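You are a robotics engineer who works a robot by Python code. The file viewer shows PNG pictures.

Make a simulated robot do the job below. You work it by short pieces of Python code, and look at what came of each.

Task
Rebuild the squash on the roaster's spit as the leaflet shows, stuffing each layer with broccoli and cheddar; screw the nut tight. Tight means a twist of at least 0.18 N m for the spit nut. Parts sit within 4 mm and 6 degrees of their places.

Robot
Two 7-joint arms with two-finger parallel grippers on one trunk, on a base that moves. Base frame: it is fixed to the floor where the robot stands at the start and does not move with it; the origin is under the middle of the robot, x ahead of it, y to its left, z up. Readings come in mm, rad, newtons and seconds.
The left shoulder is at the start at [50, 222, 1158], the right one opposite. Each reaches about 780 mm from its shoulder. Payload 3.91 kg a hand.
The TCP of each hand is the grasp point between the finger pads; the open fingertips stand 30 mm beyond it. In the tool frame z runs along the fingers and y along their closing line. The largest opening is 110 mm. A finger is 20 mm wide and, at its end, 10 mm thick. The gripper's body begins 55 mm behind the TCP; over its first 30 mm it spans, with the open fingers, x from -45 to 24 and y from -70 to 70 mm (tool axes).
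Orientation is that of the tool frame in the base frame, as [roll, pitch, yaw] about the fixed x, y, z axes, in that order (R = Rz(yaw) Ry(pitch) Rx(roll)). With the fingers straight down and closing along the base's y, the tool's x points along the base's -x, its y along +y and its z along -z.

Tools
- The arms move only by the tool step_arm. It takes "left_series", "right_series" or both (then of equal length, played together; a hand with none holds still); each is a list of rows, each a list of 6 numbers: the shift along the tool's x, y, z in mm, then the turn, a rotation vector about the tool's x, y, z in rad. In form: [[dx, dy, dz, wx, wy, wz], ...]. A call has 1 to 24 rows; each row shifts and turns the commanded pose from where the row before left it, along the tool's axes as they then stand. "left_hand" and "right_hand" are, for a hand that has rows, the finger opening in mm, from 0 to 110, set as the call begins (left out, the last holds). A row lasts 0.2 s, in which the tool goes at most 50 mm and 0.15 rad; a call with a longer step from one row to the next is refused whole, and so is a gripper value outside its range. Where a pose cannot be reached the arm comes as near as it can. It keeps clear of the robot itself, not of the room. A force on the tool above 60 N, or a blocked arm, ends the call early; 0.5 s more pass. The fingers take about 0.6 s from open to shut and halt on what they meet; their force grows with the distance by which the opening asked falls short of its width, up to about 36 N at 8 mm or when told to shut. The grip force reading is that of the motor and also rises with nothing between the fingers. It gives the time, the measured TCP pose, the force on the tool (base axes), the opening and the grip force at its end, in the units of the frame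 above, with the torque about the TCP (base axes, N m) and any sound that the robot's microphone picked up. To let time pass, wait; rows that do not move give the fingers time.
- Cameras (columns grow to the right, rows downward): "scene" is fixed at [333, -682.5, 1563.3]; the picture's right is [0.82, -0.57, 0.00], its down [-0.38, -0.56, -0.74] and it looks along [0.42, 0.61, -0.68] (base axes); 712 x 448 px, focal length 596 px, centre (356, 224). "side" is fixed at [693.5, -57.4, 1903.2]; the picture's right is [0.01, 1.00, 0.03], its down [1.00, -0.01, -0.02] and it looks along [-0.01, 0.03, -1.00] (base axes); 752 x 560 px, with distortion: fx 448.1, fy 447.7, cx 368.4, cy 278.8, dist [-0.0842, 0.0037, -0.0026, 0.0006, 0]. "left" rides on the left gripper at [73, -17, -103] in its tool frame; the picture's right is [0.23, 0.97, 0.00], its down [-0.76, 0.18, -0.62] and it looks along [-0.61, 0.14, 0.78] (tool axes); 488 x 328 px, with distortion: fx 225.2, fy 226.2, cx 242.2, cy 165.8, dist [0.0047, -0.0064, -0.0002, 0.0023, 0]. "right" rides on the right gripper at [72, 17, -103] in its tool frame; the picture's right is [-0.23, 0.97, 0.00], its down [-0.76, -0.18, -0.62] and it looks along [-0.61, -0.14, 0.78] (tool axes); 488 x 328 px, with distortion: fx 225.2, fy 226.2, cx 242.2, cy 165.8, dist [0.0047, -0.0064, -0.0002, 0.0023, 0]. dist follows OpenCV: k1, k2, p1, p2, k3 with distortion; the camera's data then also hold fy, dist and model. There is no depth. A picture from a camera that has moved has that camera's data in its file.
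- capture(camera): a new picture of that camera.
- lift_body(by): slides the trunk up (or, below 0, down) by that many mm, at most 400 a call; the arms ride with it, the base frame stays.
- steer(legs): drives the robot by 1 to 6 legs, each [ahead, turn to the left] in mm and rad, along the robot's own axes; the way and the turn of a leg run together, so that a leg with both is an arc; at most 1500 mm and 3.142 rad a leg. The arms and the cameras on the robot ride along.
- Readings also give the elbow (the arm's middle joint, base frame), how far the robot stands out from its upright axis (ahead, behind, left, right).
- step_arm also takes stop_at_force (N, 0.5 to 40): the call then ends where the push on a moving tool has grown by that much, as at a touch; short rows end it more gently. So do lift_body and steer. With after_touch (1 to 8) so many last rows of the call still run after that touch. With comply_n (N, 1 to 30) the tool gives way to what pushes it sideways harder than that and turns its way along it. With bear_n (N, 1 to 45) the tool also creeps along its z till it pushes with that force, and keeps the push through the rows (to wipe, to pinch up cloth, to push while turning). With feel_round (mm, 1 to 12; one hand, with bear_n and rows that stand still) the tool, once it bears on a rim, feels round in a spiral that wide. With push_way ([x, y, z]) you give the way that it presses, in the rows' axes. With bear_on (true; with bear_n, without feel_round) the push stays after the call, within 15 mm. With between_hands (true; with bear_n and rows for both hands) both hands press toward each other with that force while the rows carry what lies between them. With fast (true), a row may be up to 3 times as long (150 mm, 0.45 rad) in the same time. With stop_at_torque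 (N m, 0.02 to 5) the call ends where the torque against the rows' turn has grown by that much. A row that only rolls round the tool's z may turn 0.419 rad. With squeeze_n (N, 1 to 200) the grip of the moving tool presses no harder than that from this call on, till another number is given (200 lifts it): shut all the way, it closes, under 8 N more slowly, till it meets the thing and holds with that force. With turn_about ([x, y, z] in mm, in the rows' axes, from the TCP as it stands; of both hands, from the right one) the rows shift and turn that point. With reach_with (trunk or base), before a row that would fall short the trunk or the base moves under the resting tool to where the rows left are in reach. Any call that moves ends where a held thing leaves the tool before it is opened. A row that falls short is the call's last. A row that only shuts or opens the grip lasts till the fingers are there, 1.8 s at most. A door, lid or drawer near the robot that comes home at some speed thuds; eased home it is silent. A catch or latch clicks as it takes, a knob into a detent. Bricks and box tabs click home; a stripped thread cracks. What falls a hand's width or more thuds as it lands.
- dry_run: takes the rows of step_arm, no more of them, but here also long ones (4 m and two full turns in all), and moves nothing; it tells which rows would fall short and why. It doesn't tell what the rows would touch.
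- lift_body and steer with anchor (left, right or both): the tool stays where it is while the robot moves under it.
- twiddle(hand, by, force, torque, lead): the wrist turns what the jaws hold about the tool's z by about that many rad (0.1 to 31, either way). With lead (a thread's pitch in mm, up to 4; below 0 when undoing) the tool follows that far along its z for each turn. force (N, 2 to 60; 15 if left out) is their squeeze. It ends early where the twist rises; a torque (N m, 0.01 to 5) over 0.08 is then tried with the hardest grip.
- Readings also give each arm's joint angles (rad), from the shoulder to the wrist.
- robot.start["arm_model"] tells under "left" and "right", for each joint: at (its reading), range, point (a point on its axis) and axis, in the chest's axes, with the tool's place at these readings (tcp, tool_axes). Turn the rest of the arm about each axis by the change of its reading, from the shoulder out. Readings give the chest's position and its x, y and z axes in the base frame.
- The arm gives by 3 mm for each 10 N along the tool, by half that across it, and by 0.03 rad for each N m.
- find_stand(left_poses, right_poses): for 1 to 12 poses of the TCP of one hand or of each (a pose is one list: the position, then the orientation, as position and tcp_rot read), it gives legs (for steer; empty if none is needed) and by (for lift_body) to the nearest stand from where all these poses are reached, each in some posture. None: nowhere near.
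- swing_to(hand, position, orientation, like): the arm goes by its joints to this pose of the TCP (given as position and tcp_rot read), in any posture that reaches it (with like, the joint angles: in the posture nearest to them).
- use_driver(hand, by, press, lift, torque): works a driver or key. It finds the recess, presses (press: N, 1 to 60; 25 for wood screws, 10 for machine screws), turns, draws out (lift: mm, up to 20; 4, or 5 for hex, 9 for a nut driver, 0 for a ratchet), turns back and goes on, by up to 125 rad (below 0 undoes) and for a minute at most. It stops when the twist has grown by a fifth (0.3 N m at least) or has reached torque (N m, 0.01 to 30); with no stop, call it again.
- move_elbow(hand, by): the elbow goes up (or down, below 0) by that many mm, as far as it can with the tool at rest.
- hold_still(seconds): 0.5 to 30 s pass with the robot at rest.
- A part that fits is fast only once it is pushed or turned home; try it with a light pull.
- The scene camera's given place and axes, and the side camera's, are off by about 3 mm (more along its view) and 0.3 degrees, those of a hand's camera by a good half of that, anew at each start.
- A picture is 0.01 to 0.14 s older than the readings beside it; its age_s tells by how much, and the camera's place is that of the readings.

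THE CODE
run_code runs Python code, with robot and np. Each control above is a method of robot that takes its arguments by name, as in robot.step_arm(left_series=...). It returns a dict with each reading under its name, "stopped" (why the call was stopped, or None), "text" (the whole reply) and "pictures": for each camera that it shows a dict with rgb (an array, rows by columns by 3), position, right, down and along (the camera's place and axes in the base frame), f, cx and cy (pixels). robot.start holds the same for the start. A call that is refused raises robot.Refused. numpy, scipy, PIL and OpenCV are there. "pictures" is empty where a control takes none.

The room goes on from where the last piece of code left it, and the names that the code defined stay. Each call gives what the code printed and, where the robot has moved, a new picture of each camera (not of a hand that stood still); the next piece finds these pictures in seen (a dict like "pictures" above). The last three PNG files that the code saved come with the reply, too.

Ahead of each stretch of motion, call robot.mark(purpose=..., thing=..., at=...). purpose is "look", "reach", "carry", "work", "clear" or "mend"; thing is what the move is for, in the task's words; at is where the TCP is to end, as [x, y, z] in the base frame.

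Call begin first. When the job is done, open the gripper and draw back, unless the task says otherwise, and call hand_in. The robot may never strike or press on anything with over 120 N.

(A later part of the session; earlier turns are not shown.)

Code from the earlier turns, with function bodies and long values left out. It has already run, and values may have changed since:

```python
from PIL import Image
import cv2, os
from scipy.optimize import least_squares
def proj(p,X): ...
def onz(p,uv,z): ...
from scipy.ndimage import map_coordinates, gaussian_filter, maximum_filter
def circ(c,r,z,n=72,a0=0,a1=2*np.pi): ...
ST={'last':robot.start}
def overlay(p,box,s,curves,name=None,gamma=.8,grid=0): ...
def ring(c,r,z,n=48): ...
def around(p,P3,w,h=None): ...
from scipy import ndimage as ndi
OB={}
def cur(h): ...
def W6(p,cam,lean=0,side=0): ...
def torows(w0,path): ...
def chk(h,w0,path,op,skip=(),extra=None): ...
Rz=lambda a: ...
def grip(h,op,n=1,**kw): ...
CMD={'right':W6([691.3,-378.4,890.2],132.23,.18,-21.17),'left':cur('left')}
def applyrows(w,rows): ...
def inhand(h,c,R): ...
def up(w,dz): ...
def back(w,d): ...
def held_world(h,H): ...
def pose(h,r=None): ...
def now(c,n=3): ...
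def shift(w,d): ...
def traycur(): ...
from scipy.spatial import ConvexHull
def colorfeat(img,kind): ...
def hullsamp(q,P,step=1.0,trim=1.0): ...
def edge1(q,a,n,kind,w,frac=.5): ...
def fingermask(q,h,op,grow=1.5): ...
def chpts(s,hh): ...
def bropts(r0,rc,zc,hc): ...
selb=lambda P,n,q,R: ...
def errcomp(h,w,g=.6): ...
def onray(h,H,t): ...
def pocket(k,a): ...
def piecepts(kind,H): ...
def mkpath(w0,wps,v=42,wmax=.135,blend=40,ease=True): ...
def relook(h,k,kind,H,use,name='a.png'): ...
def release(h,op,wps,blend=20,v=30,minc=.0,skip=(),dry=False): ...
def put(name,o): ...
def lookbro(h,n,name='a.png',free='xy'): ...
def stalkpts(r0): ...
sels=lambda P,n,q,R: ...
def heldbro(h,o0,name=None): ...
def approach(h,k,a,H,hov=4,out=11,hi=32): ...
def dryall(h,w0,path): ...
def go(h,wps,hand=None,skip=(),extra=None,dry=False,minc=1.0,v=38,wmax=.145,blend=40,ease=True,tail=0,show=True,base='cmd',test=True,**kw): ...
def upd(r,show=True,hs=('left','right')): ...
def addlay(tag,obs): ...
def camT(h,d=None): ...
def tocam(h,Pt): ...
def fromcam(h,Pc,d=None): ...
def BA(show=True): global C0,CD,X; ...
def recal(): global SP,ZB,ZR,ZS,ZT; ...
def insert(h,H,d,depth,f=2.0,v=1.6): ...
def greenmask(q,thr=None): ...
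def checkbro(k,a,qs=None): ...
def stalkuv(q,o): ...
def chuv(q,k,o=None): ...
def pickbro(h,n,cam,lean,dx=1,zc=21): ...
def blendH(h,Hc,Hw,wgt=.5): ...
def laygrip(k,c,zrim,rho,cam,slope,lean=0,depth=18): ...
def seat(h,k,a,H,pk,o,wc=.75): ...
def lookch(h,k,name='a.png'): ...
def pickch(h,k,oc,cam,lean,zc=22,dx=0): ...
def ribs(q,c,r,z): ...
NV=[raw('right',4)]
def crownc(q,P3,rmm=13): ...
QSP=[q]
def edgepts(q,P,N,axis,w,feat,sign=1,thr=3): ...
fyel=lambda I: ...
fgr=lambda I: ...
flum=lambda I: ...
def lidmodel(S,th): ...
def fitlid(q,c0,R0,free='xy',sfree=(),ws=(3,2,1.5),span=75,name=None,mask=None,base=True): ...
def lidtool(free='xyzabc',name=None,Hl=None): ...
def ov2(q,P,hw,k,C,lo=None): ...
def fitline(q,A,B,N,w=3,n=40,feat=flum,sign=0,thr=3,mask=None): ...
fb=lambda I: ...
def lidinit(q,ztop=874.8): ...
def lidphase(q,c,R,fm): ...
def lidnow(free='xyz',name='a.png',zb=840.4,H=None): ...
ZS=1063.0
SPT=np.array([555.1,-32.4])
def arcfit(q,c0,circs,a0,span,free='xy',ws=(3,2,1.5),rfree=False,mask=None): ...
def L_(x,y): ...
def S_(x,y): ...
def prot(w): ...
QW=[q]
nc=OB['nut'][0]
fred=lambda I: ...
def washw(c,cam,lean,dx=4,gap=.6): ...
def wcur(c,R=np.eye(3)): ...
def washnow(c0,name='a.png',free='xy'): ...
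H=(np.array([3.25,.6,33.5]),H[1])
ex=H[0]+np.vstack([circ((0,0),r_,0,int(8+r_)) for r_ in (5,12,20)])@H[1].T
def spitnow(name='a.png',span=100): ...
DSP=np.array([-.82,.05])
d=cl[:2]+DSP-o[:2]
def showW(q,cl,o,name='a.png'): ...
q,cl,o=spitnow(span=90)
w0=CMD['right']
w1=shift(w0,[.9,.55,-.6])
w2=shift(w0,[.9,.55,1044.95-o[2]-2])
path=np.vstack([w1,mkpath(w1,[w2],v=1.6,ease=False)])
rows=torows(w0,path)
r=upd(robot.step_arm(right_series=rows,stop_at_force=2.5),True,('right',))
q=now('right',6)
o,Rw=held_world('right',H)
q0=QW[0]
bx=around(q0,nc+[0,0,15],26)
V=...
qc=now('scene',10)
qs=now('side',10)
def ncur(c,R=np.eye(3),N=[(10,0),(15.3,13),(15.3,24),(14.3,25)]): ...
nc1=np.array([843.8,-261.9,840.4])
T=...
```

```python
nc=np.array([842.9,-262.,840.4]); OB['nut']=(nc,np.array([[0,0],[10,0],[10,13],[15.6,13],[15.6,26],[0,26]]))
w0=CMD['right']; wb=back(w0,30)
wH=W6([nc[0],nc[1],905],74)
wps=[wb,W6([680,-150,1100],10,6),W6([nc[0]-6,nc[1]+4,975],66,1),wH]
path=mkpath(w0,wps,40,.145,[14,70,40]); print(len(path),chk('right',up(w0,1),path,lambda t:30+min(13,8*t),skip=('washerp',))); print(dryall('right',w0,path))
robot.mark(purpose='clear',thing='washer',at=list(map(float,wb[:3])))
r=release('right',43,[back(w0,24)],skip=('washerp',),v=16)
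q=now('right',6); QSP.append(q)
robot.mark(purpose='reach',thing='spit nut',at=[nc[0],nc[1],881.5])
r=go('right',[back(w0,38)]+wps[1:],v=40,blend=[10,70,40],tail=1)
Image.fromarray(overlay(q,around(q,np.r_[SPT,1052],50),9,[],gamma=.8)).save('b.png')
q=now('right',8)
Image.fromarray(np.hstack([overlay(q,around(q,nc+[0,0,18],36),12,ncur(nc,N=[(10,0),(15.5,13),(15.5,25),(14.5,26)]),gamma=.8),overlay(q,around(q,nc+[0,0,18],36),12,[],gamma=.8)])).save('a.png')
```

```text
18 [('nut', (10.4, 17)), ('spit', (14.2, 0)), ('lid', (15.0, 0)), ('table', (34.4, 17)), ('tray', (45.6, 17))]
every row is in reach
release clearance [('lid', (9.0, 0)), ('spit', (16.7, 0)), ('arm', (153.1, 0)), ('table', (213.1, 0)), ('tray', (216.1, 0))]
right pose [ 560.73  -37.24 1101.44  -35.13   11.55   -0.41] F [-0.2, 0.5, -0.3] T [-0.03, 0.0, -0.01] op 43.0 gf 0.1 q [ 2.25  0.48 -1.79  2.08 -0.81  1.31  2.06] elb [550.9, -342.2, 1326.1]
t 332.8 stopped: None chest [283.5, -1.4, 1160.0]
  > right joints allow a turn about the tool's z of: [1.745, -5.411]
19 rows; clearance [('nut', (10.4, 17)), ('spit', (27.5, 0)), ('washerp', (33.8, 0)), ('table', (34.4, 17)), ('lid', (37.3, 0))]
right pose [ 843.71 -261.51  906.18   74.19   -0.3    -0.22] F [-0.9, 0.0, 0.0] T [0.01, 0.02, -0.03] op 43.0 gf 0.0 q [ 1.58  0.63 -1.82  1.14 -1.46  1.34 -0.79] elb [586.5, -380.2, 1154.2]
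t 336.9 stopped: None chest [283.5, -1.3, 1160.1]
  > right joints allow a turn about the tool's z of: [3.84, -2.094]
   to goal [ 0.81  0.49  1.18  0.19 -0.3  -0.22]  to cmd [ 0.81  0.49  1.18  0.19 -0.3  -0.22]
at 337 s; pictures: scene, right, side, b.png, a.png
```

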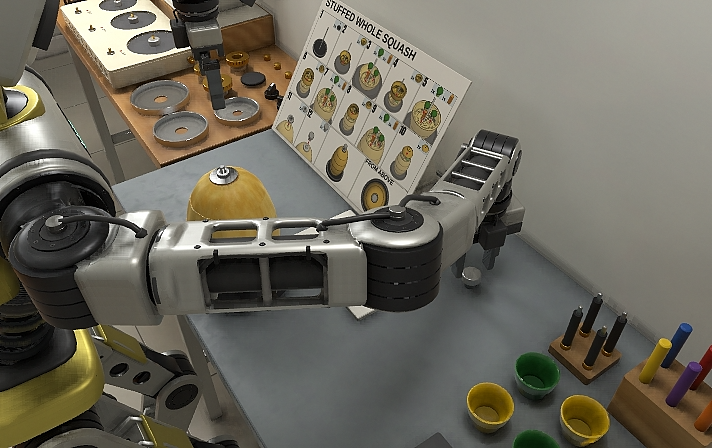

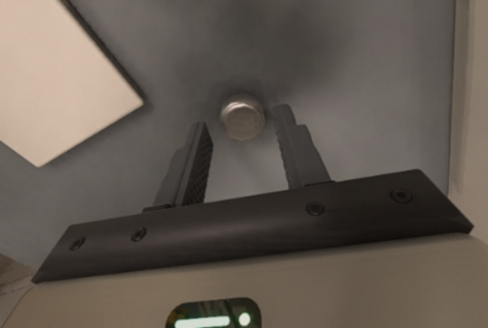

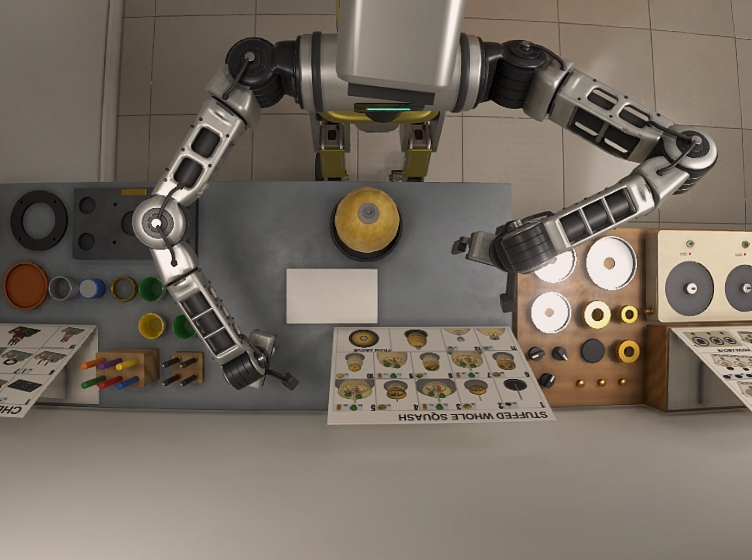

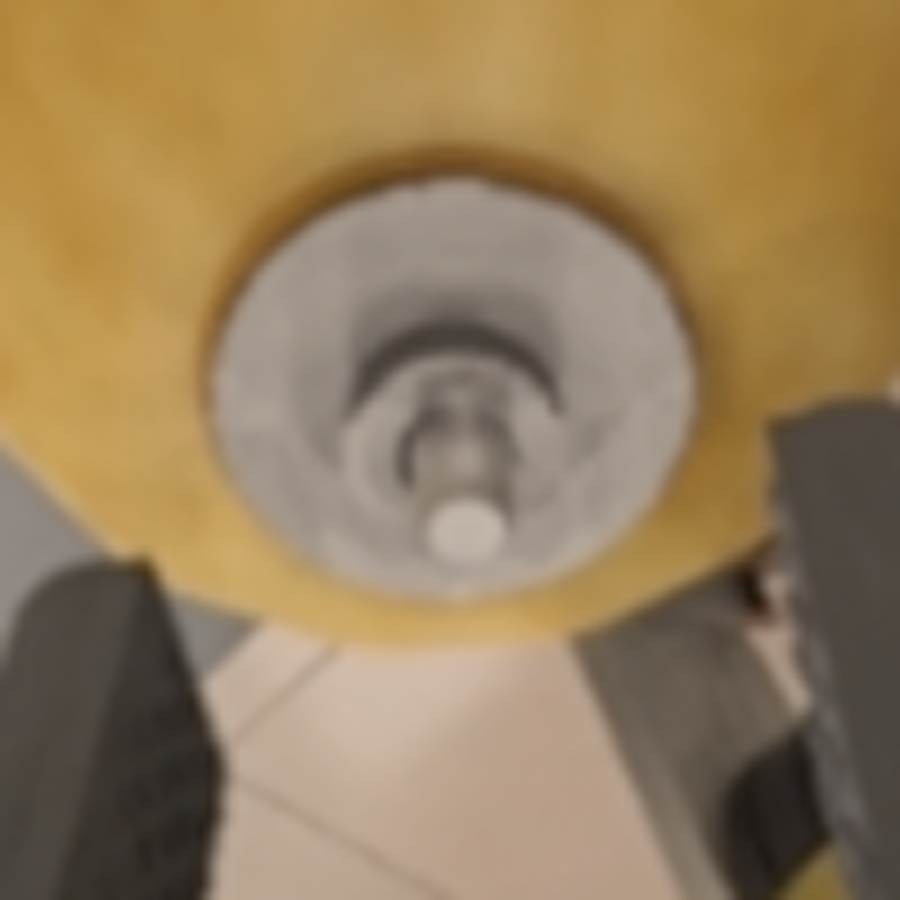

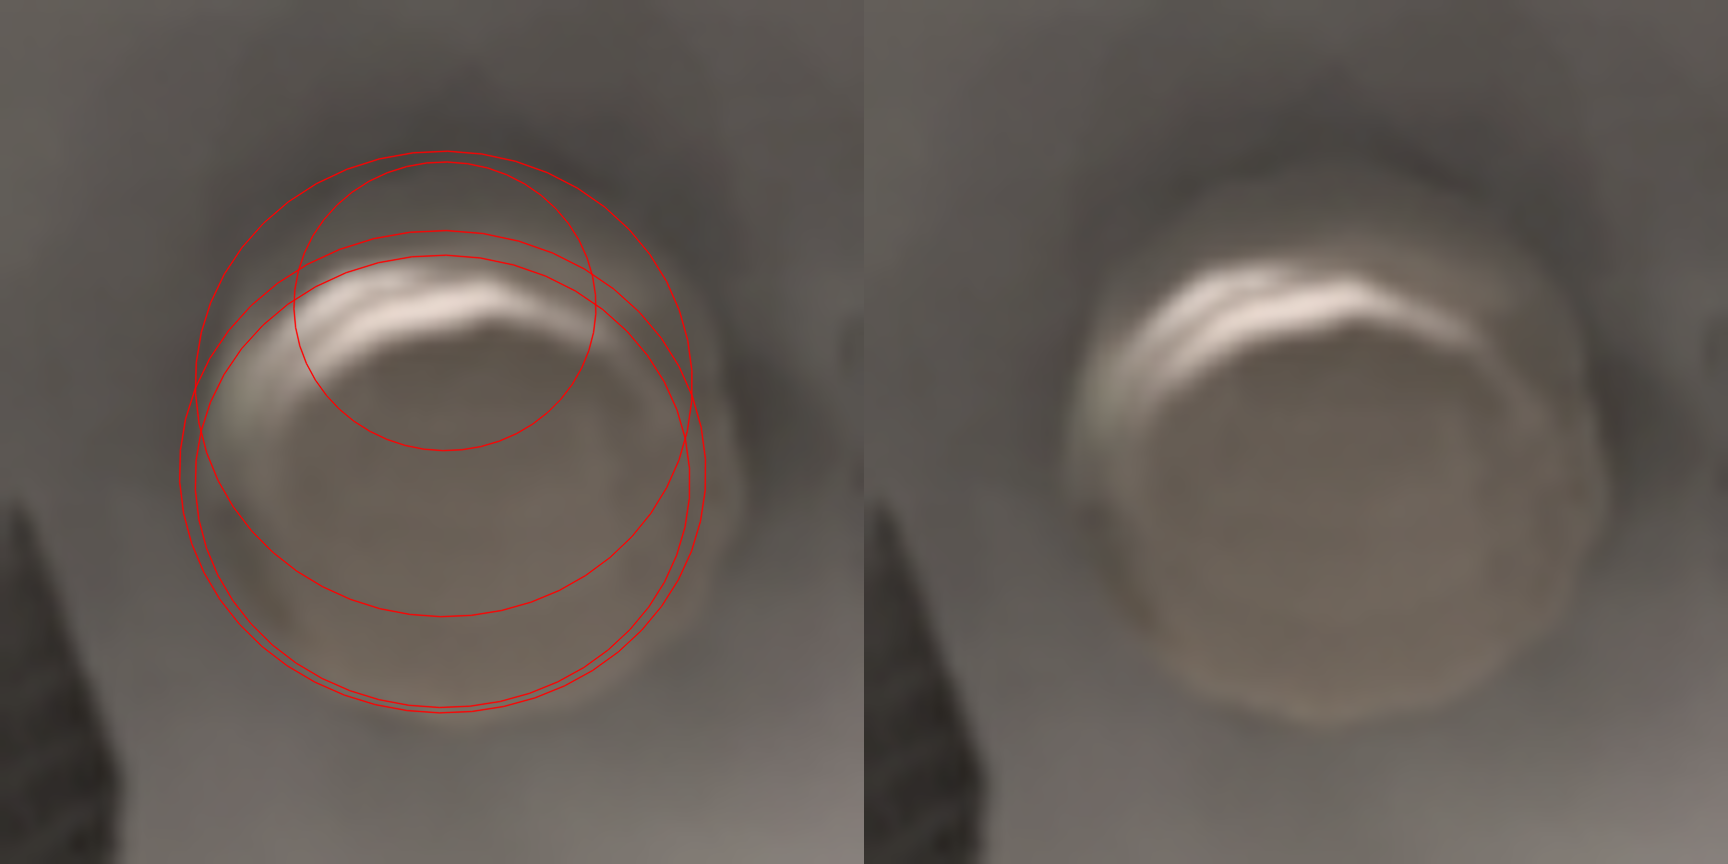

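```python
def nutpts(Rr,z0,z1,ch):
    a=np.radians(np.arange(12)*30.); U=np.c_[np.cos(a),np.sin(a),0*a]
    return np.vstack([U*Rr+[0,0,z0],U*Rr+[0,0,z1-ch],U*(Rr-ch)+[0,0,z1]])
def siledge(q,a,n,w,feat):
    s=np.arange(-w-1.5,w+1.51,.25); uv=a[:,None]+n[:,None]*s[None,:,None]
    g=map_coordinates(feat(q['rgb'].astype(float)),[uv[...,1],uv[...,0]],order=1,mode='nearest')
    d=abs(ndi.gaussian_filter1d(g,2,axis=1,order=1,mode='nearest')*4); d[:,:6]=0; d[:,-6:]=0
    j=d.argmax(1); i=np.arange(len(j)); ok=(d[i,j]>1.6)&(j>6)&(j<len(s)-7); return a+n*s[j][:,None],ok
def fitnut(qs,o0,yaw,sh,fshape=(),fz=False,ws=(2.5,1.5,1.2),masks=None,name=None,perview=0.):
    o_=np.array(o0,float); sh=np.array(sh,float); off=np.zeros((len(qs),3))
    for w in ws:
        E=[]
        for iq,q in enumerate(qs):
            P=o_+off[iq]+nutpts(*sh)@Rz(yaw).T; I,J,T,n=hullsamp(q,P); a=proj(q,P[I]+(P[J]-P[I])*T[:,None]); e,ok=siledge(q,a,n,w if q['f']<300 else 1.2,lambda I:I[...,0]*1.3-I[...,2]*.6)
            if masks and masks[iq] is not None: ij=np.round(a).astype(int); ok&=~masks[iq][ij[:,1],ij[:,0]]
            E.append((I,J,T,n,e,ok))
        def unp(v):
            o2=o_+[v[0],v[1],v[3] if fz else 0]; s2=sh.copy(); s2[list(fshape)]+=v[4:4+len(fshape)]; f2=off+(v[4+len(fshape):].reshape(-1,3) if perview else 0); return o2,yaw+v[2]*4,s2,f2
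        def res(v):
            o2,y2,s2,f2=unp(v); P0=o2+nutpts(*s2)@Rz(y2).T; rr=[]
            for q,(I,J,T,n,e,ok),f in zip(qs,E,f2): P=P0+f; rr.append(((proj(q,P[I]+(P[J]-P[I])*T[:,None])-e)*n).sum(1)[ok])
            return np.concatenate(rr+[v*.05,(f2*perview).ravel()])
        s_=least_squares(res,np.zeros(4+len(fshape)+(3*len(qs) if perview else 0)),loss='soft_l1',f_scale=.25); o_,yaw,sh,off=unp(s_.x)
    print('nut',o_,'yaw',round(yaw,1),'shape',sh,'n',[int(e[5].sum()) for e in E],'mad',np.median(abs(s_.fun)).round(2),off.round(2).tolist() if perview else '')
    if name:
        T_=[]
        for q,e,f in zip(qs,E,off):
            P=o_+f+nutpts(*sh)@Rz(yaw).T; hv=ConvexHull(proj(q,P)).vertices; hw=int(max(np.ptp(proj(q,P),axis=0).max()*.8,12)); bx=around(q,P.mean(0),hw); s=max(2,400//hw)
            a=overlay(q,bx,s,[P[np.r_[hv,hv[0]]]],gamma=.7)
            for uv in e[4][e[5]]: cv2.circle(a,tuple(int(round(v)) for v in (uv-bx[:2]+.5)*s-.5),2,(0,255,255),-1)
            T_.append(cv2.resize(a,(620,620)))
        Image.fromarray(np.hstack(T_)).save(name)
    return o_,yaw,sh,off
qn=q; p,Rh=pose('right'); n0=nc+Rh@np.array([-.5,1.5,0])*[1,1,0]
on,yn,sn,off=fitnut([qn,QW[0],NV[0]],n0,-1,[16,13,26,1.2],fshape=(0,1,2),perview=.7,name='a.png')
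print(Rh.T@(on+off[0]-p))
```

```text
nut [ 842.99 -262.34  840.4 ] yaw -2.4 shape [15.87 13.8  24.82  1.2 ] n [94, 70, 37] mad 0.13 [[1.7, 0.09, 3.56], [-0.08, 0.01, -0.21], [-0.41, -0.11, -0.2]]
[-0.76  0.9  62.23]
at 337 s; pictures: a.png
```

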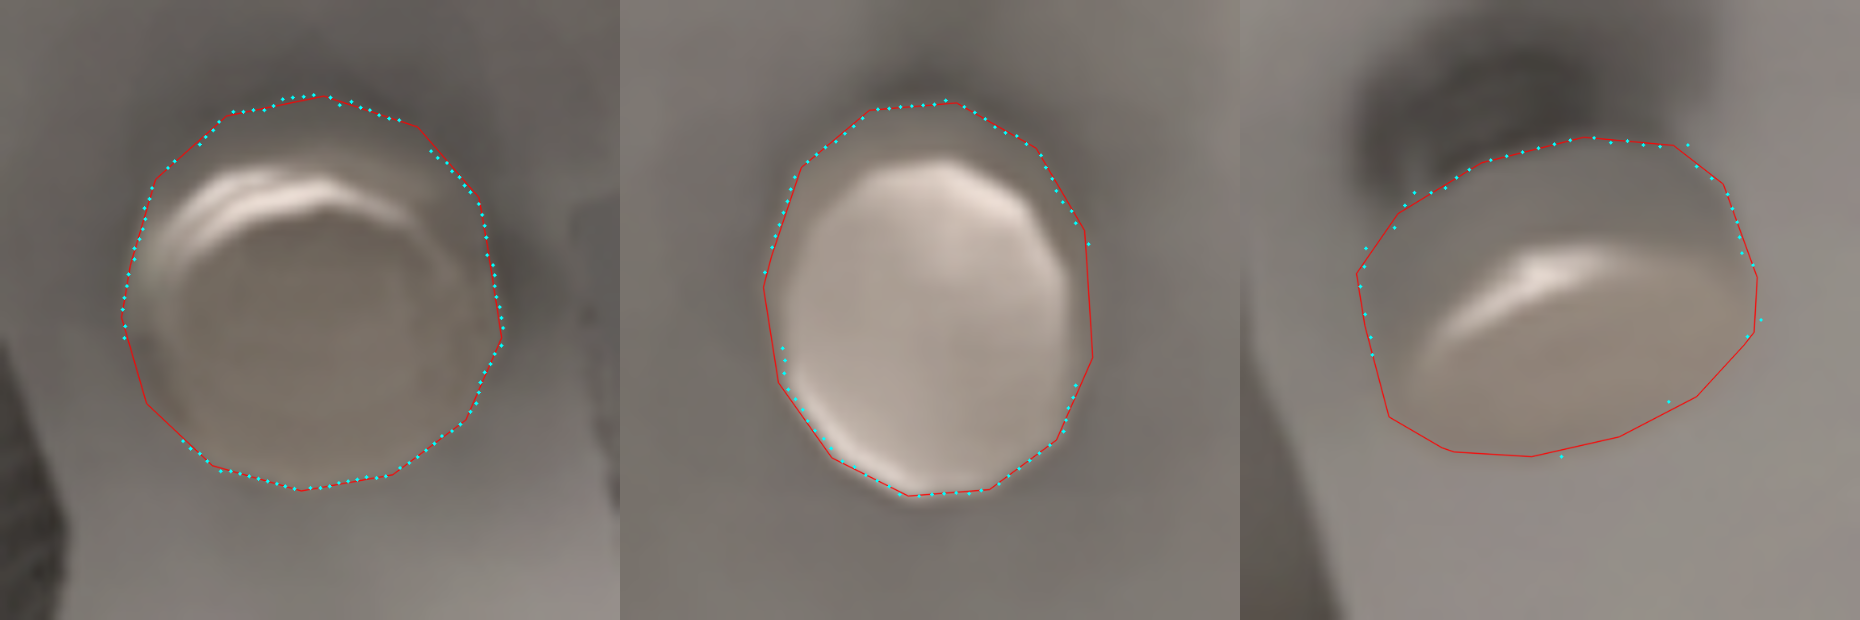

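```python
on,yn,sn,off=fitnut([qn],[844,-263,840.4],-2,[16.1,14,26.3,1.2],fshape=(0,1))
print(Rh.T@(on-p))
d=Rh@np.array([-1.1,.35,0]); w1=shift(CMD['right'],[d[0],d[1],882.3-cur('right')[2]]); w1[3]=73.3; w1[4]+=.25; w1[5]+=.2
r=go('right',[w1],v=8,skip=('nut',),tail=1)
qn2=now('right',8); fm=fingermask(qn2,'right',43); p2,Rh2=pose('right')
on2,yn2,sn2,off=fitnut([qn2],on,yn,sn,fshape=(0,1),masks=[fm],name='a.png'); print(Rh2.T@(on2-p2))
on3,yn3,sn3,off=fitnut([qn,qn2],on,yn,sn,fshape=(0,1,2),masks=[None,fm]); print(Rh2.T@(on3-p2))
```

```text
nut [ 844.2  -263.16  840.4 ] yaw -2.0 shape [16.14 15.22 26.3   1.2 ] n [94] mad 0.11 
[-1.79  0.66 65.78]
5 rows; clearance [('table', (10.4, 3)), ('tray', (38.8, 3)), ('leaflet', (47.2, 0)), ('arm', (269.1, 3))]
right pose [ 843.43 -262.74  881.61   73.61    0.28   -0.1 ] F [0.6, -0.6, -0.9] T [0.0, 0.03, 0.01] op 43.0 gf 0.0 q [ 1.55  0.61 -1.86  1.11 -1.45  1.29 -0.79] elb [590.1, -375.3, 1147.2]
t 338.0 stopped: None chest [283.5, -1.4, 1160.5]
  > right joints allow a turn about the tool's z of: [3.84, -2.094]
   to goal [ 0.5   0.41  0.49  0.31  0.03 -0.3 ]  to cmd [ 0.5   0.41  0.49  0.31  0.03 -0.3 ]
nut [ 843.53 -263.22  840.4 ] yaw -2.1 shape [16.01 14.81 26.3   1.2 ] n [124] mad 0.07 
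[-0.23  0.15 41.21]
nut [ 844.43 -261.95  840.4 ] yaw -2.8 shape [15.66 17.37 28.87  1.2 ] n [85, 124] mad 0.19 
[ 1.24  0.66 41.21]
at 338 s; pictures: scene, right, side, a.png
```

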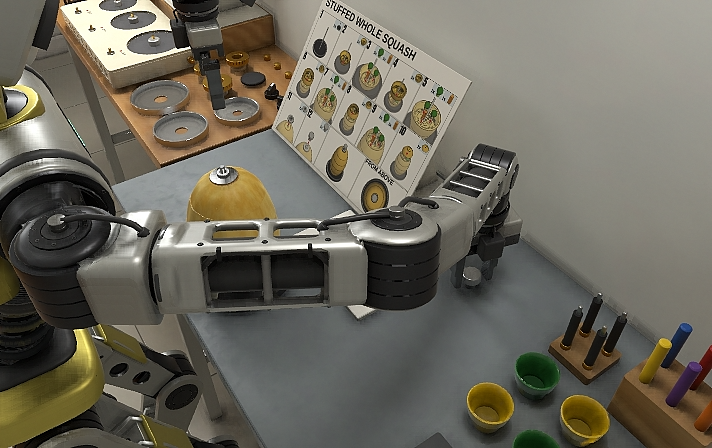

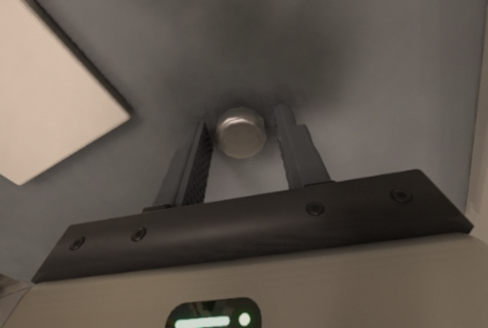

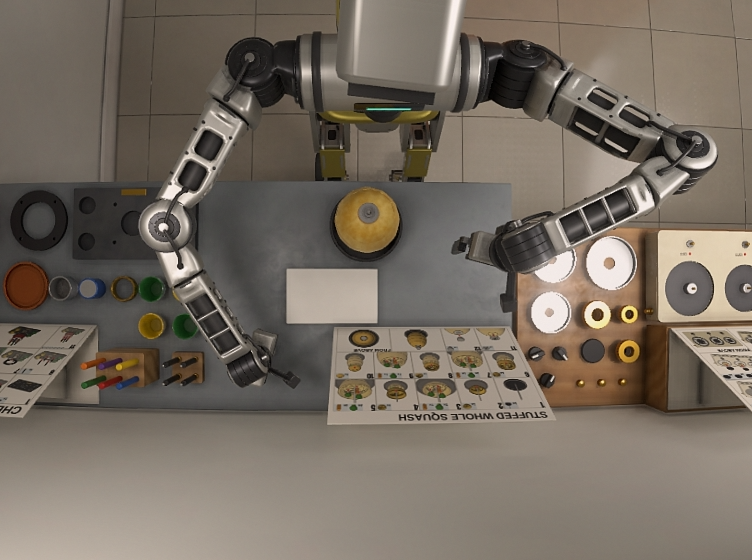

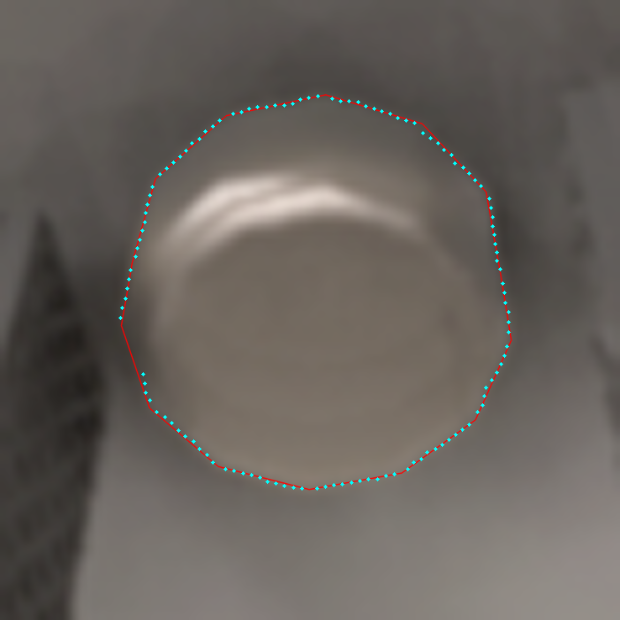

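```python
r=grip('right',0,squeeze_n=25)
qn3=now('right',8); fm=fingermask(qn3,'right',r['right_opening']); p3,Rh3=pose('right')
on4,yn4,sn4,off=fitnut([qn3],on2,yn2,sn2,masks=[fm],name='a.png'); print(Rh3.T@(on4-p3))
H=inhand('right',on4,Rz(yn4)); del OB['nut']
ex=H[0]+np.vstack([circ((0,0),r_,z_,16) for r_,z_ in ((4,0),(10,0),(16,14))])@H[1].T
w0=CMD['right']
for camN in (150,130):
    wP=W6([SPT[0],SPT[1],ZS+24+41.2],camN)
    wps=[up(w0,40),W6([790,-240,1040],85),W6([650,-130,1135],camN-20),up(wP,4),wP]
    p=go('right',wps,dry=True,extra=ex,blend=[20,60,60,6],v=42,skip=('table',))
    print(robot.dry_run(right_series=torows(w0,np.vstack([p[::2],wP,up(wP,-26)]))+[[0,0,0,0,0,.4]]*9)['text'])
```

```text
right pose [ 843.38 -262.72  881.62   73.62    0.28   -0.03] F [-0.2, -0.5, 0.3] T [0.05, -0.03, 0.0] op 30.5 gf 21.5 q [ 1.55  0.61 -1.86  1.11 -1.45  1.29 -0.79] elb [590.1, -375.3, 1147.2]
t 339.2 stopped: None chest [283.5, -1.4, 1160.5]
  > right joints allow a turn about the tool's z of: [3.84, -2.094]
nut [ 843.66 -263.38  840.4 ] yaw -2.2 shape [16.01 14.81 26.3   1.2 ] n [79] mad 0.06 
[-0.35  0.43 41.22]
16 rows; clearance [('spit', (24.0, 15)), ('washerp', (34.1, 15)), ('tray', (47.3, 0)), ('leaflet', (47.9, 0)), ('arm', (175.5, 15))]
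every row is in reach
every row is in reach
16 rows; clearance [('spit', (24.0, 15)), ('washerp', (34.1, 15)), ('tray', (47.2, 0)), ('leaflet', (47.8, 0)), ('arm', (175.5, 15))]
every row is in reach
every row is in reach
at 339 s; pictures: scene, right, side, a.png
```

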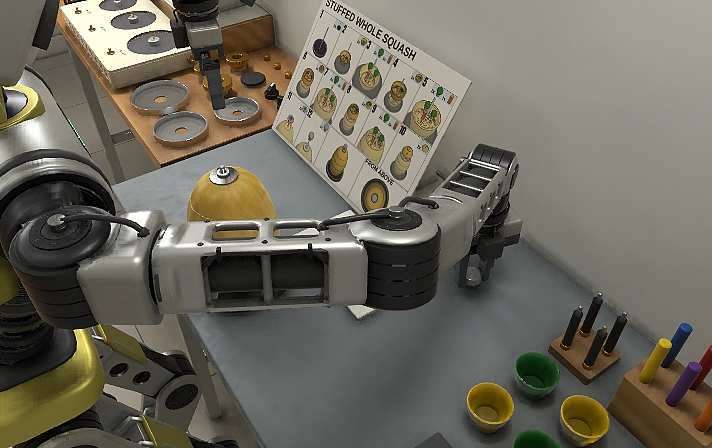

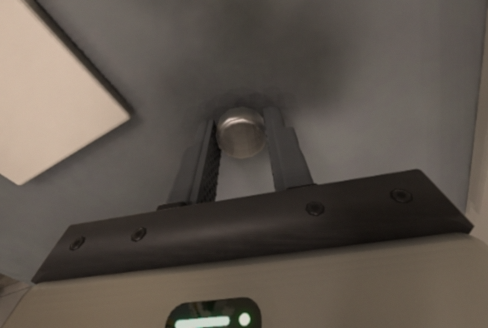

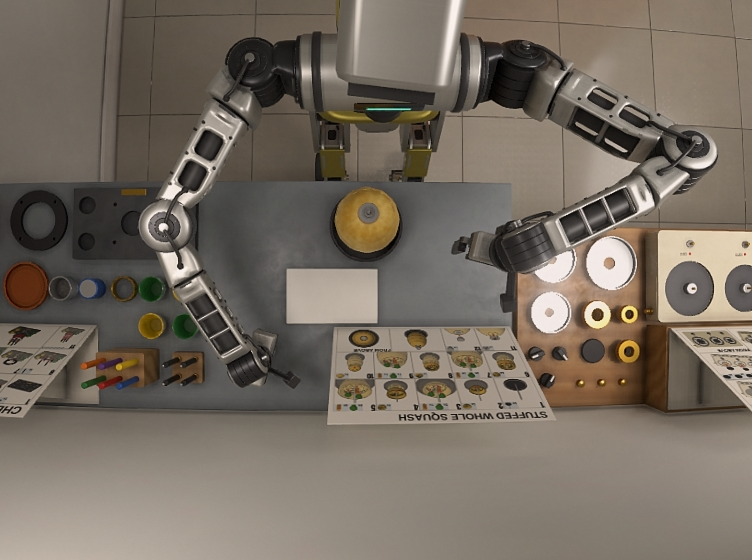

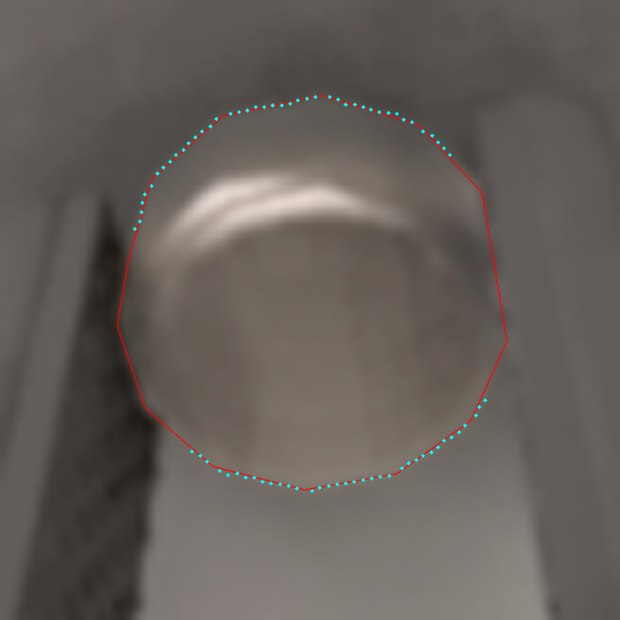

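```python
camN=150; wP=W6([SPT[0],SPT[1],ZS+22+41.2],camN)
wps=[up(w0,40),W6([790,-240,1040],85),W6([650,-130,1135],camN-20),up(wP,4),wP]
robot.mark(purpose='carry',thing='spit nut',at=[555.1,-32.4,1102.])
r=go('right',wps,extra=ex,blend=[20,60,60,6],v=42,skip=('table',),tail=1)
def nutlook(name='a.png',span=100):
    q=now('right',8); fm=fingermask(q,'right',ST['last']['right_opening']); o,Rw=held_world('right',H)
    P=o+np.vstack([nutpts(17.2,14,26.5,0),circ((0,0),11,0,16)])@Rw.T; uv=proj(q,P); hull=np.zeros(fm.shape,np.uint8); cv2.fillConvexPoly(hull,np.round(uv[ConvexHull(uv).vertices]).astype(np.int32),1); fm2=fm|(hull>0)
    a0=cur('right')[3]+13
    cw,_=arcfit(q,OB['washerp'][0],[(20,2,fb,-1,span)],a0,span,free='xy',ws=(2.5,1.5,1.2),mask=fm2)
    C=[ring(cw,r_,cw[2]+z_) for r_,z_ in [(20,2),(8.9,8),(4.5,8),(2.8,ZS-cw[2])]]+[o+nutpts(*sn4)[np.r_[:12,0]]@Rw.T,o+nutpts(*sn4)[np.r_[24:36,24]]@Rw.T]
    bx=around(q,(o+cw)/2+[0,0,12],50)
    Image.fromarray(np.hstack([overlay(q,bx,9,C,gamma=.8),overlay(q,bx,9,[],gamma=.8)])).save(name); print('nut',o,'tilt',np.degrees(Rw[:2,2]),'washer',cw,'washer-nut',(cw-o)[:2]); return q,cw,o
q,cw,o=nutlook()
```

```text
17 rows; clearance [('spit', (22.0, 15)), ('washerp', (32.1, 15)), ('tray', (47.3, 0)), ('leaflet', (47.9, 0)), ('arm', (174.1, 15))]
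right pose [ 554.87  -32.38 1125.09  150.02    0.11   -0.18] F [0.0, 0.1, -0.6] T [0.01, -0.02, 0.02] op 30.5 gf 21.2 q [ 2.07  0.4  -1.46  2.09 -1.03  1.6  -0.89] elb [581.2, -318.5, 1296.7]
t 342.9 stopped: None chest [285.0, 0.7, 1161.6]
  > right joints allow a turn about the tool's z of: [4.538, -2.269]
   to goal [-0.23  0.02 -1.11  0.02  0.11 -0.18]  to cmd [-0.23  0.02 -1.11  0.02  0.11 -0.18]
arc c [ 556.61  -32.26 1044.9 ] r [20.] n [33] mad 0.13
nut [ 555.53  -32.11 1083.87] tilt [ 0.07 -0.21] washer [ 556.61  -32.26 1044.9 ] washer-nut [ 1.08 -0.15]
at 343 s; pictures: scene, right, side, a.png
```

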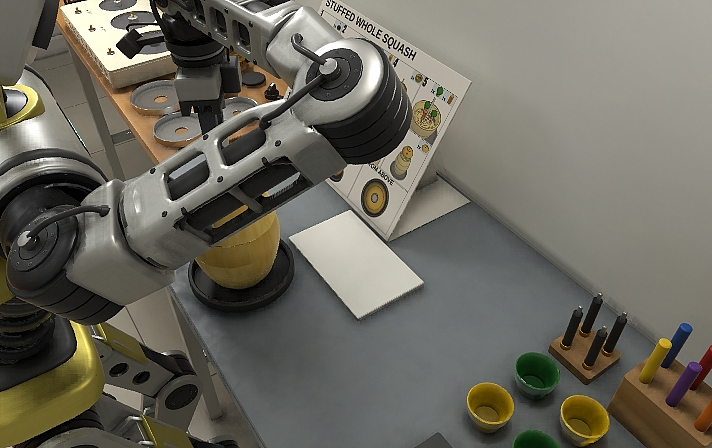

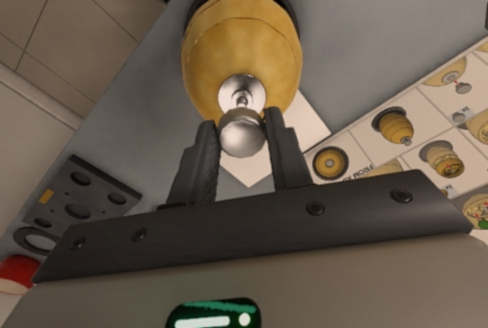

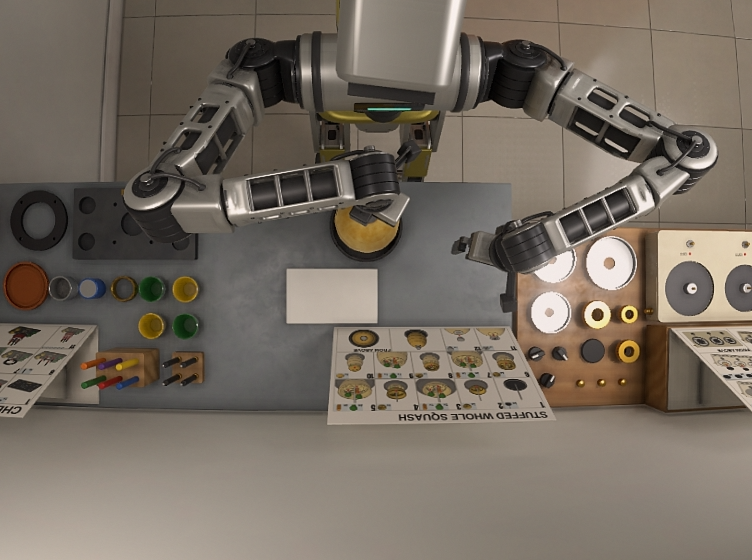

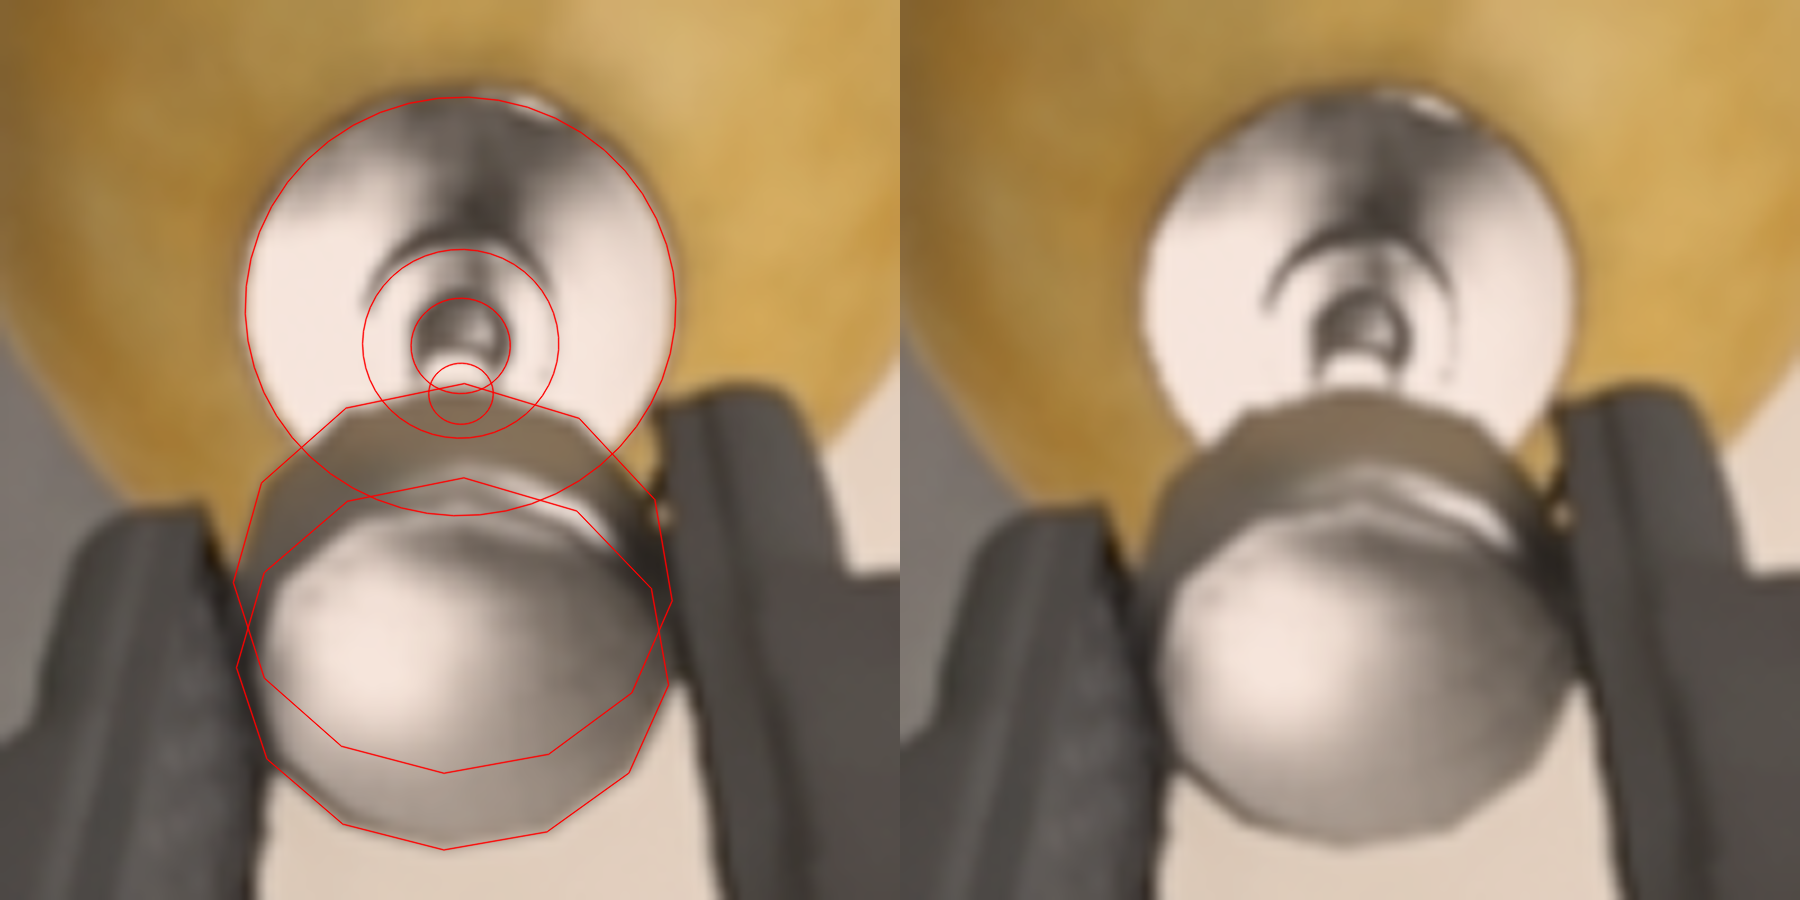

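```python
w0=CMD['right']; dz=ZS-o[2]; w1=shift(w0,[.1,0,dz+3]); w2=shift(w0,[.1,0,dz-8])
path=np.vstack([mkpath(w0,[w1],v=4.6,ease=False),mkpath(w1,[w2],v=1.2,ease=False)]); rows=torows(w0,path); print(len(rows))
r=upd(robot.step_arm(right_series=rows,stop_at_force=3.),True,('right',)); print(r['text']); CMD['right']=cur('right') if r['stopped'] else applyrows(w0,rows)
q,cw,o=nutlook(span=70)
```

```text
14
right pose [ 554.43  -32.06 1100.64  149.97    0.25   -0.13] F [0.3, -0.1, -0.1] T [-0.01, -0.04, 0.01] op 30.5 gf 21.4 q [ 2.04  0.4  -1.51  2.13 -1.08  1.54 -0.88] elb [585.4, -319.4, 1290.5]
t 346.2 stopped: stopped in row 14 (right hand): the force on the tool changed by as much as was asked; the commanded pose now lies on the row's line, as far along as the tool got chest [283.6, -0.4, 1159.8]
  > right joints allow a turn about the tool's z of: [4.712, -2.269]
  > stopped in row 14 (right hand): the force on the tool changed by as much as was asked; the commanded pose now lies on the row's line, as far along as the tool got
t: 346.2
left_position: [642.4, 192.0, 1076.0]
left_tcp_rot: [3.141, 0.001, -0.262]
left_wrist_force: [-0.4, -0.1, -0.1]
left_wrist_torque: [-0.01, -0.01, -0.03]
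left_opening: 110.1
left_gripper_force: 0.1
left_joint angles: [2.096, 0.908, -1.796, 2.089, -1.197, 1.585, 0.881]
left_elbow: [508.9, 446.6, 1254.5]
right_position: [554.5, -31.7, 1100.7]
right_tcp_rot: [3.138, 0.004, 2.618]
right_wrist_force: [0.3, -0.1, -0.1]
right_wrist_torque: [-0.01, -0.04, 0.01]
right_opening: 30.5
right_gripper_force: 21.4
right_joint angles: [2.044, 0.403, -1.511, 2.133, -1.075, 1.543, -0.88]
right_elbow: [585.4, -319.4, 1290.5]
right joints allow a turn about the tool's z of: [4.712, -2.269]
trunk travel left (down, up): [-401.0, 81.0]
robot x, y, heading: [285.6, 0.4, 0.001]
stands out: [460.0, 293.0, 509.0, 375.0]
chest position: [283.6, -0.4, 1159.8]
chest axes: [[1.0, 0.0033, 0.0], [-0.0033, 1.0, 0.0], [0.0, 0.0, 1.0]]
stopped in row 14 (right hand): the force on the tool changed by as much as was asked; the commanded pose now lies on the row's line, as far along as the tool got
arc c [ 555.31  -31.27 1044.9 ] r [20.] n [21] mad 0.17
nut [ 555.15  -31.86 1059.42] tilt [-0.03 -0.1 ] washer [ 555.31  -31.27 1044.9 ] washer-nut [0.16 0.59]
at 346 s; pictures: scene, right, side, a.png
```

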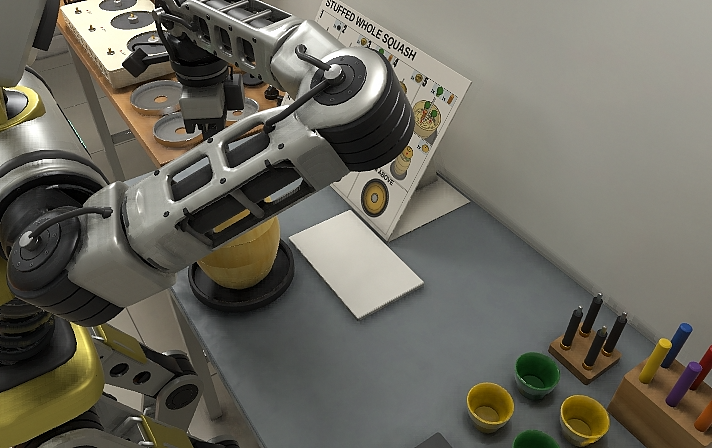

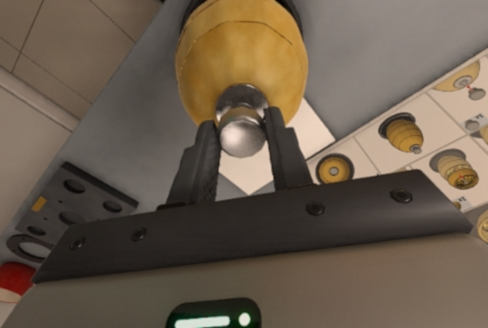

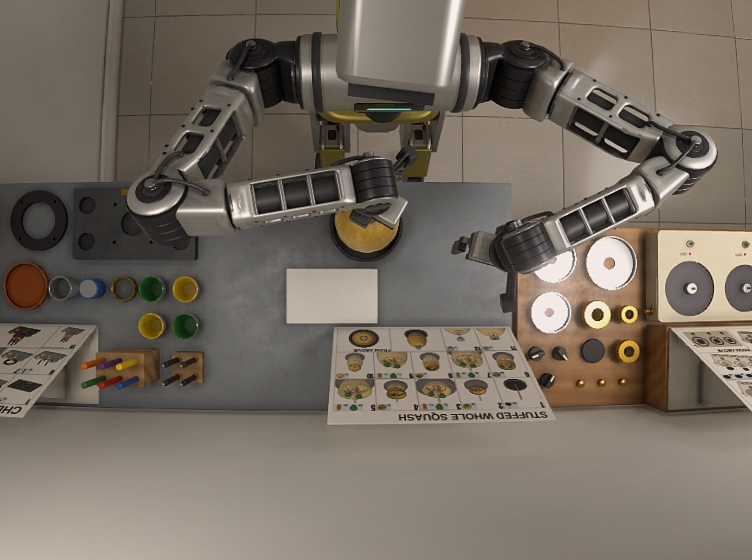

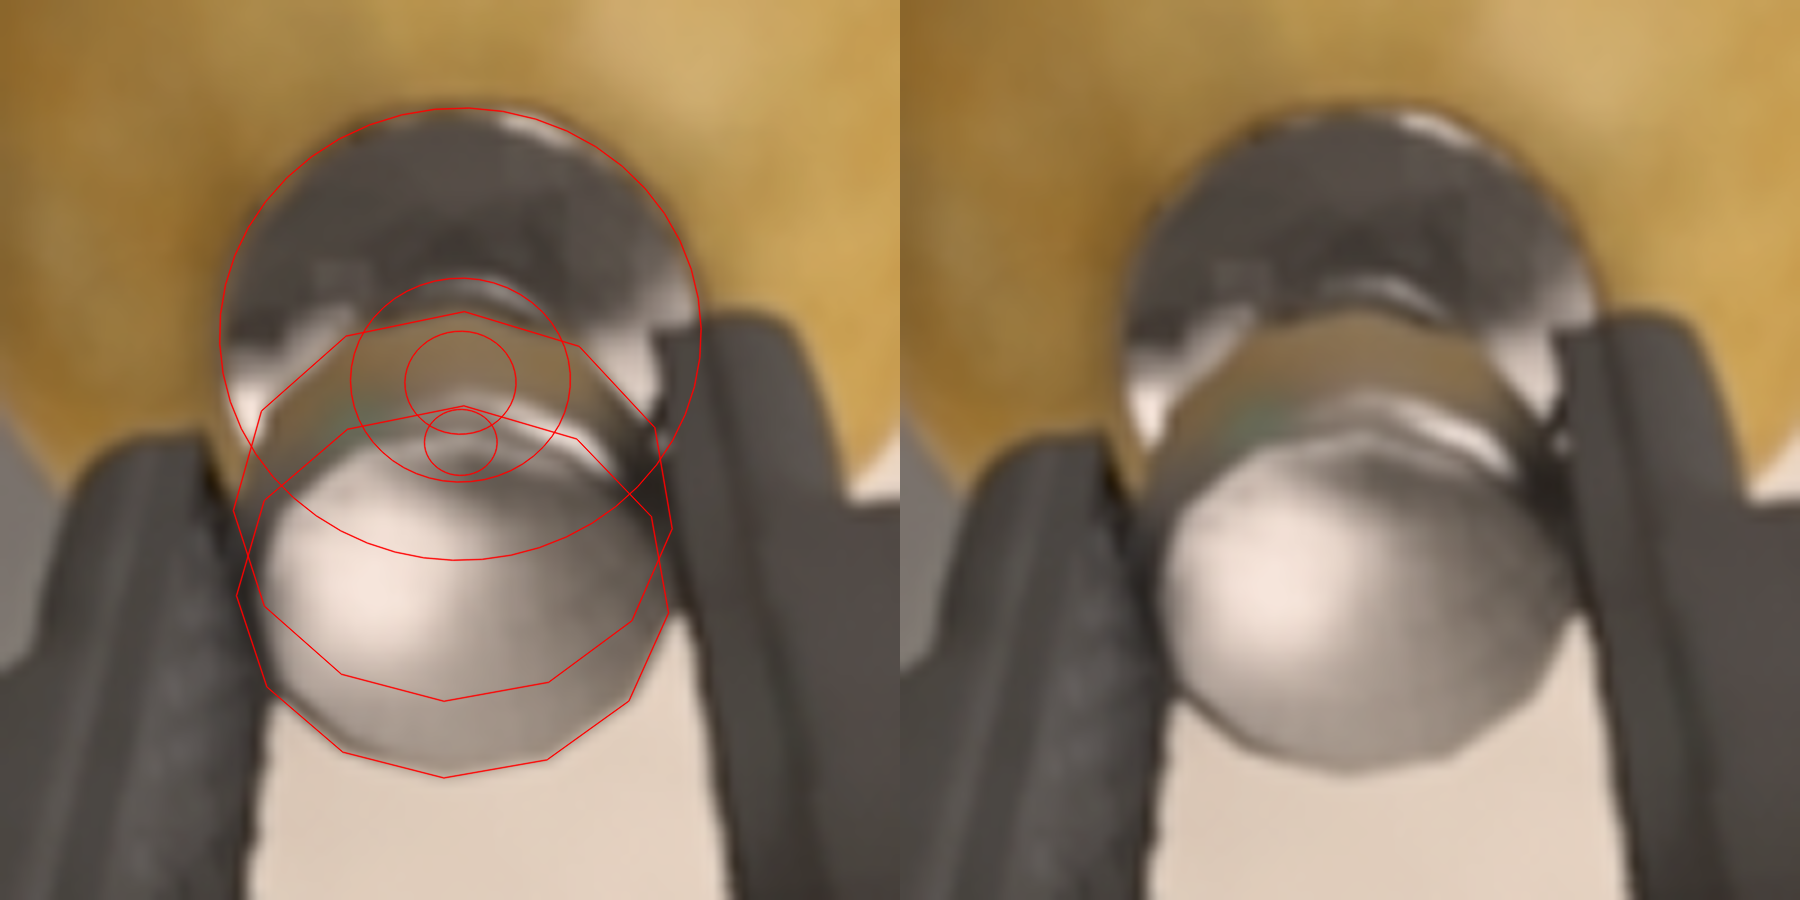

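```python
robot.mark(purpose='work',thing='spit nut',at=[555.,-32.,1094.2])
rows=[[0,0,0,0,0,.15]]+[[0,0,0,0,0,.3]]*13+[[0,0,0,0,0,.15],[0]*6,[0]*6]
print(robot.dry_run(right_series=rows)['text'])
r=robot.step_arm(right_series=rows,bear_n=4.,stop_at_torque=.15); print(r['text'])
r=upd(r,True,('right',)); CMD['right']=cur('right')
q,cw,o=nutlook(span=70)
```

```text
every row is in reach
t: 349.8
left_position: [642.4, 192.2, 1076.1]
left_tcp_rot: [3.141, 0.001, -0.262]
left_wrist_force: [0.7, -0.6, -0.1]
left_mean force: [-0.4, -0.09, 0.16]
left_wrist_torque: [-0.04, 0.0, -0.03]
left_opening: 110.1
left_gripper_force: 0.1
left_joint angles: [2.096, 0.908, -1.796, 2.089, -1.197, 1.585, 0.881]
left_elbow: [508.9, 446.6, 1254.5]
right_position: [555.3, -31.7, 1099.6]
right_tcp_rot: [-3.134, 0.004, -1.581]
right_wrist_force: [1.2, 2.1, 4.9]
right_mean force: [1.32, 2.38, 3.42]
right_wrist_torque: [0.03, -0.05, 0.02]
right_opening: 30.5
right_gripper_force: 22.2
right_joint angles: [2.737, 0.222, -2.155, 2.138, -0.548, 1.016, 2.82]
right_elbow: [460.1, -270.7, 1425.9]
right joints allow a turn about the tool's z of: [0.524, -6.283]
trunk travel left (down, up): [-401.0, 81.0]
robot x, y, heading: [285.6, 0.4, 0.001]
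stands out: [460.0, 293.0, 509.0, 340.0]
chest position: [283.5, -0.3, 1159.9]
chest axes: [[1.0, 0.0034, 0.0001], [-0.0034, 1.0, -0.0002], [-0.0001, 0.0002, 1.0]]
right pose [ 555.73  -31.77 1098.94  -90.59    0.2     0.45] F [1.2, 2.1, 4.9] T [0.03, -0.05, 0.02] op 30.5 gf 22.2 q [ 2.74  0.22 -2.15  2.14 -0.55  1.02  2.82] elb [460.1, -270.7, 1425.9]
t 349.8 stopped: None chest [283.5, -0.3, 1159.9]
  > right joints allow a turn about the tool's z of: [0.524, -6.283]
arc c [ 554.68  -31.32 1044.9 ] r [20.] n [22] mad 0.18
nut [ 555.63  -31.27 1057.72] tilt [-0.48  0.08] washer [ 554.68  -31.32 1044.9 ] washer-nut [-0.95 -0.04]
at 350 s; pictures: scene, right, side, a.png
```

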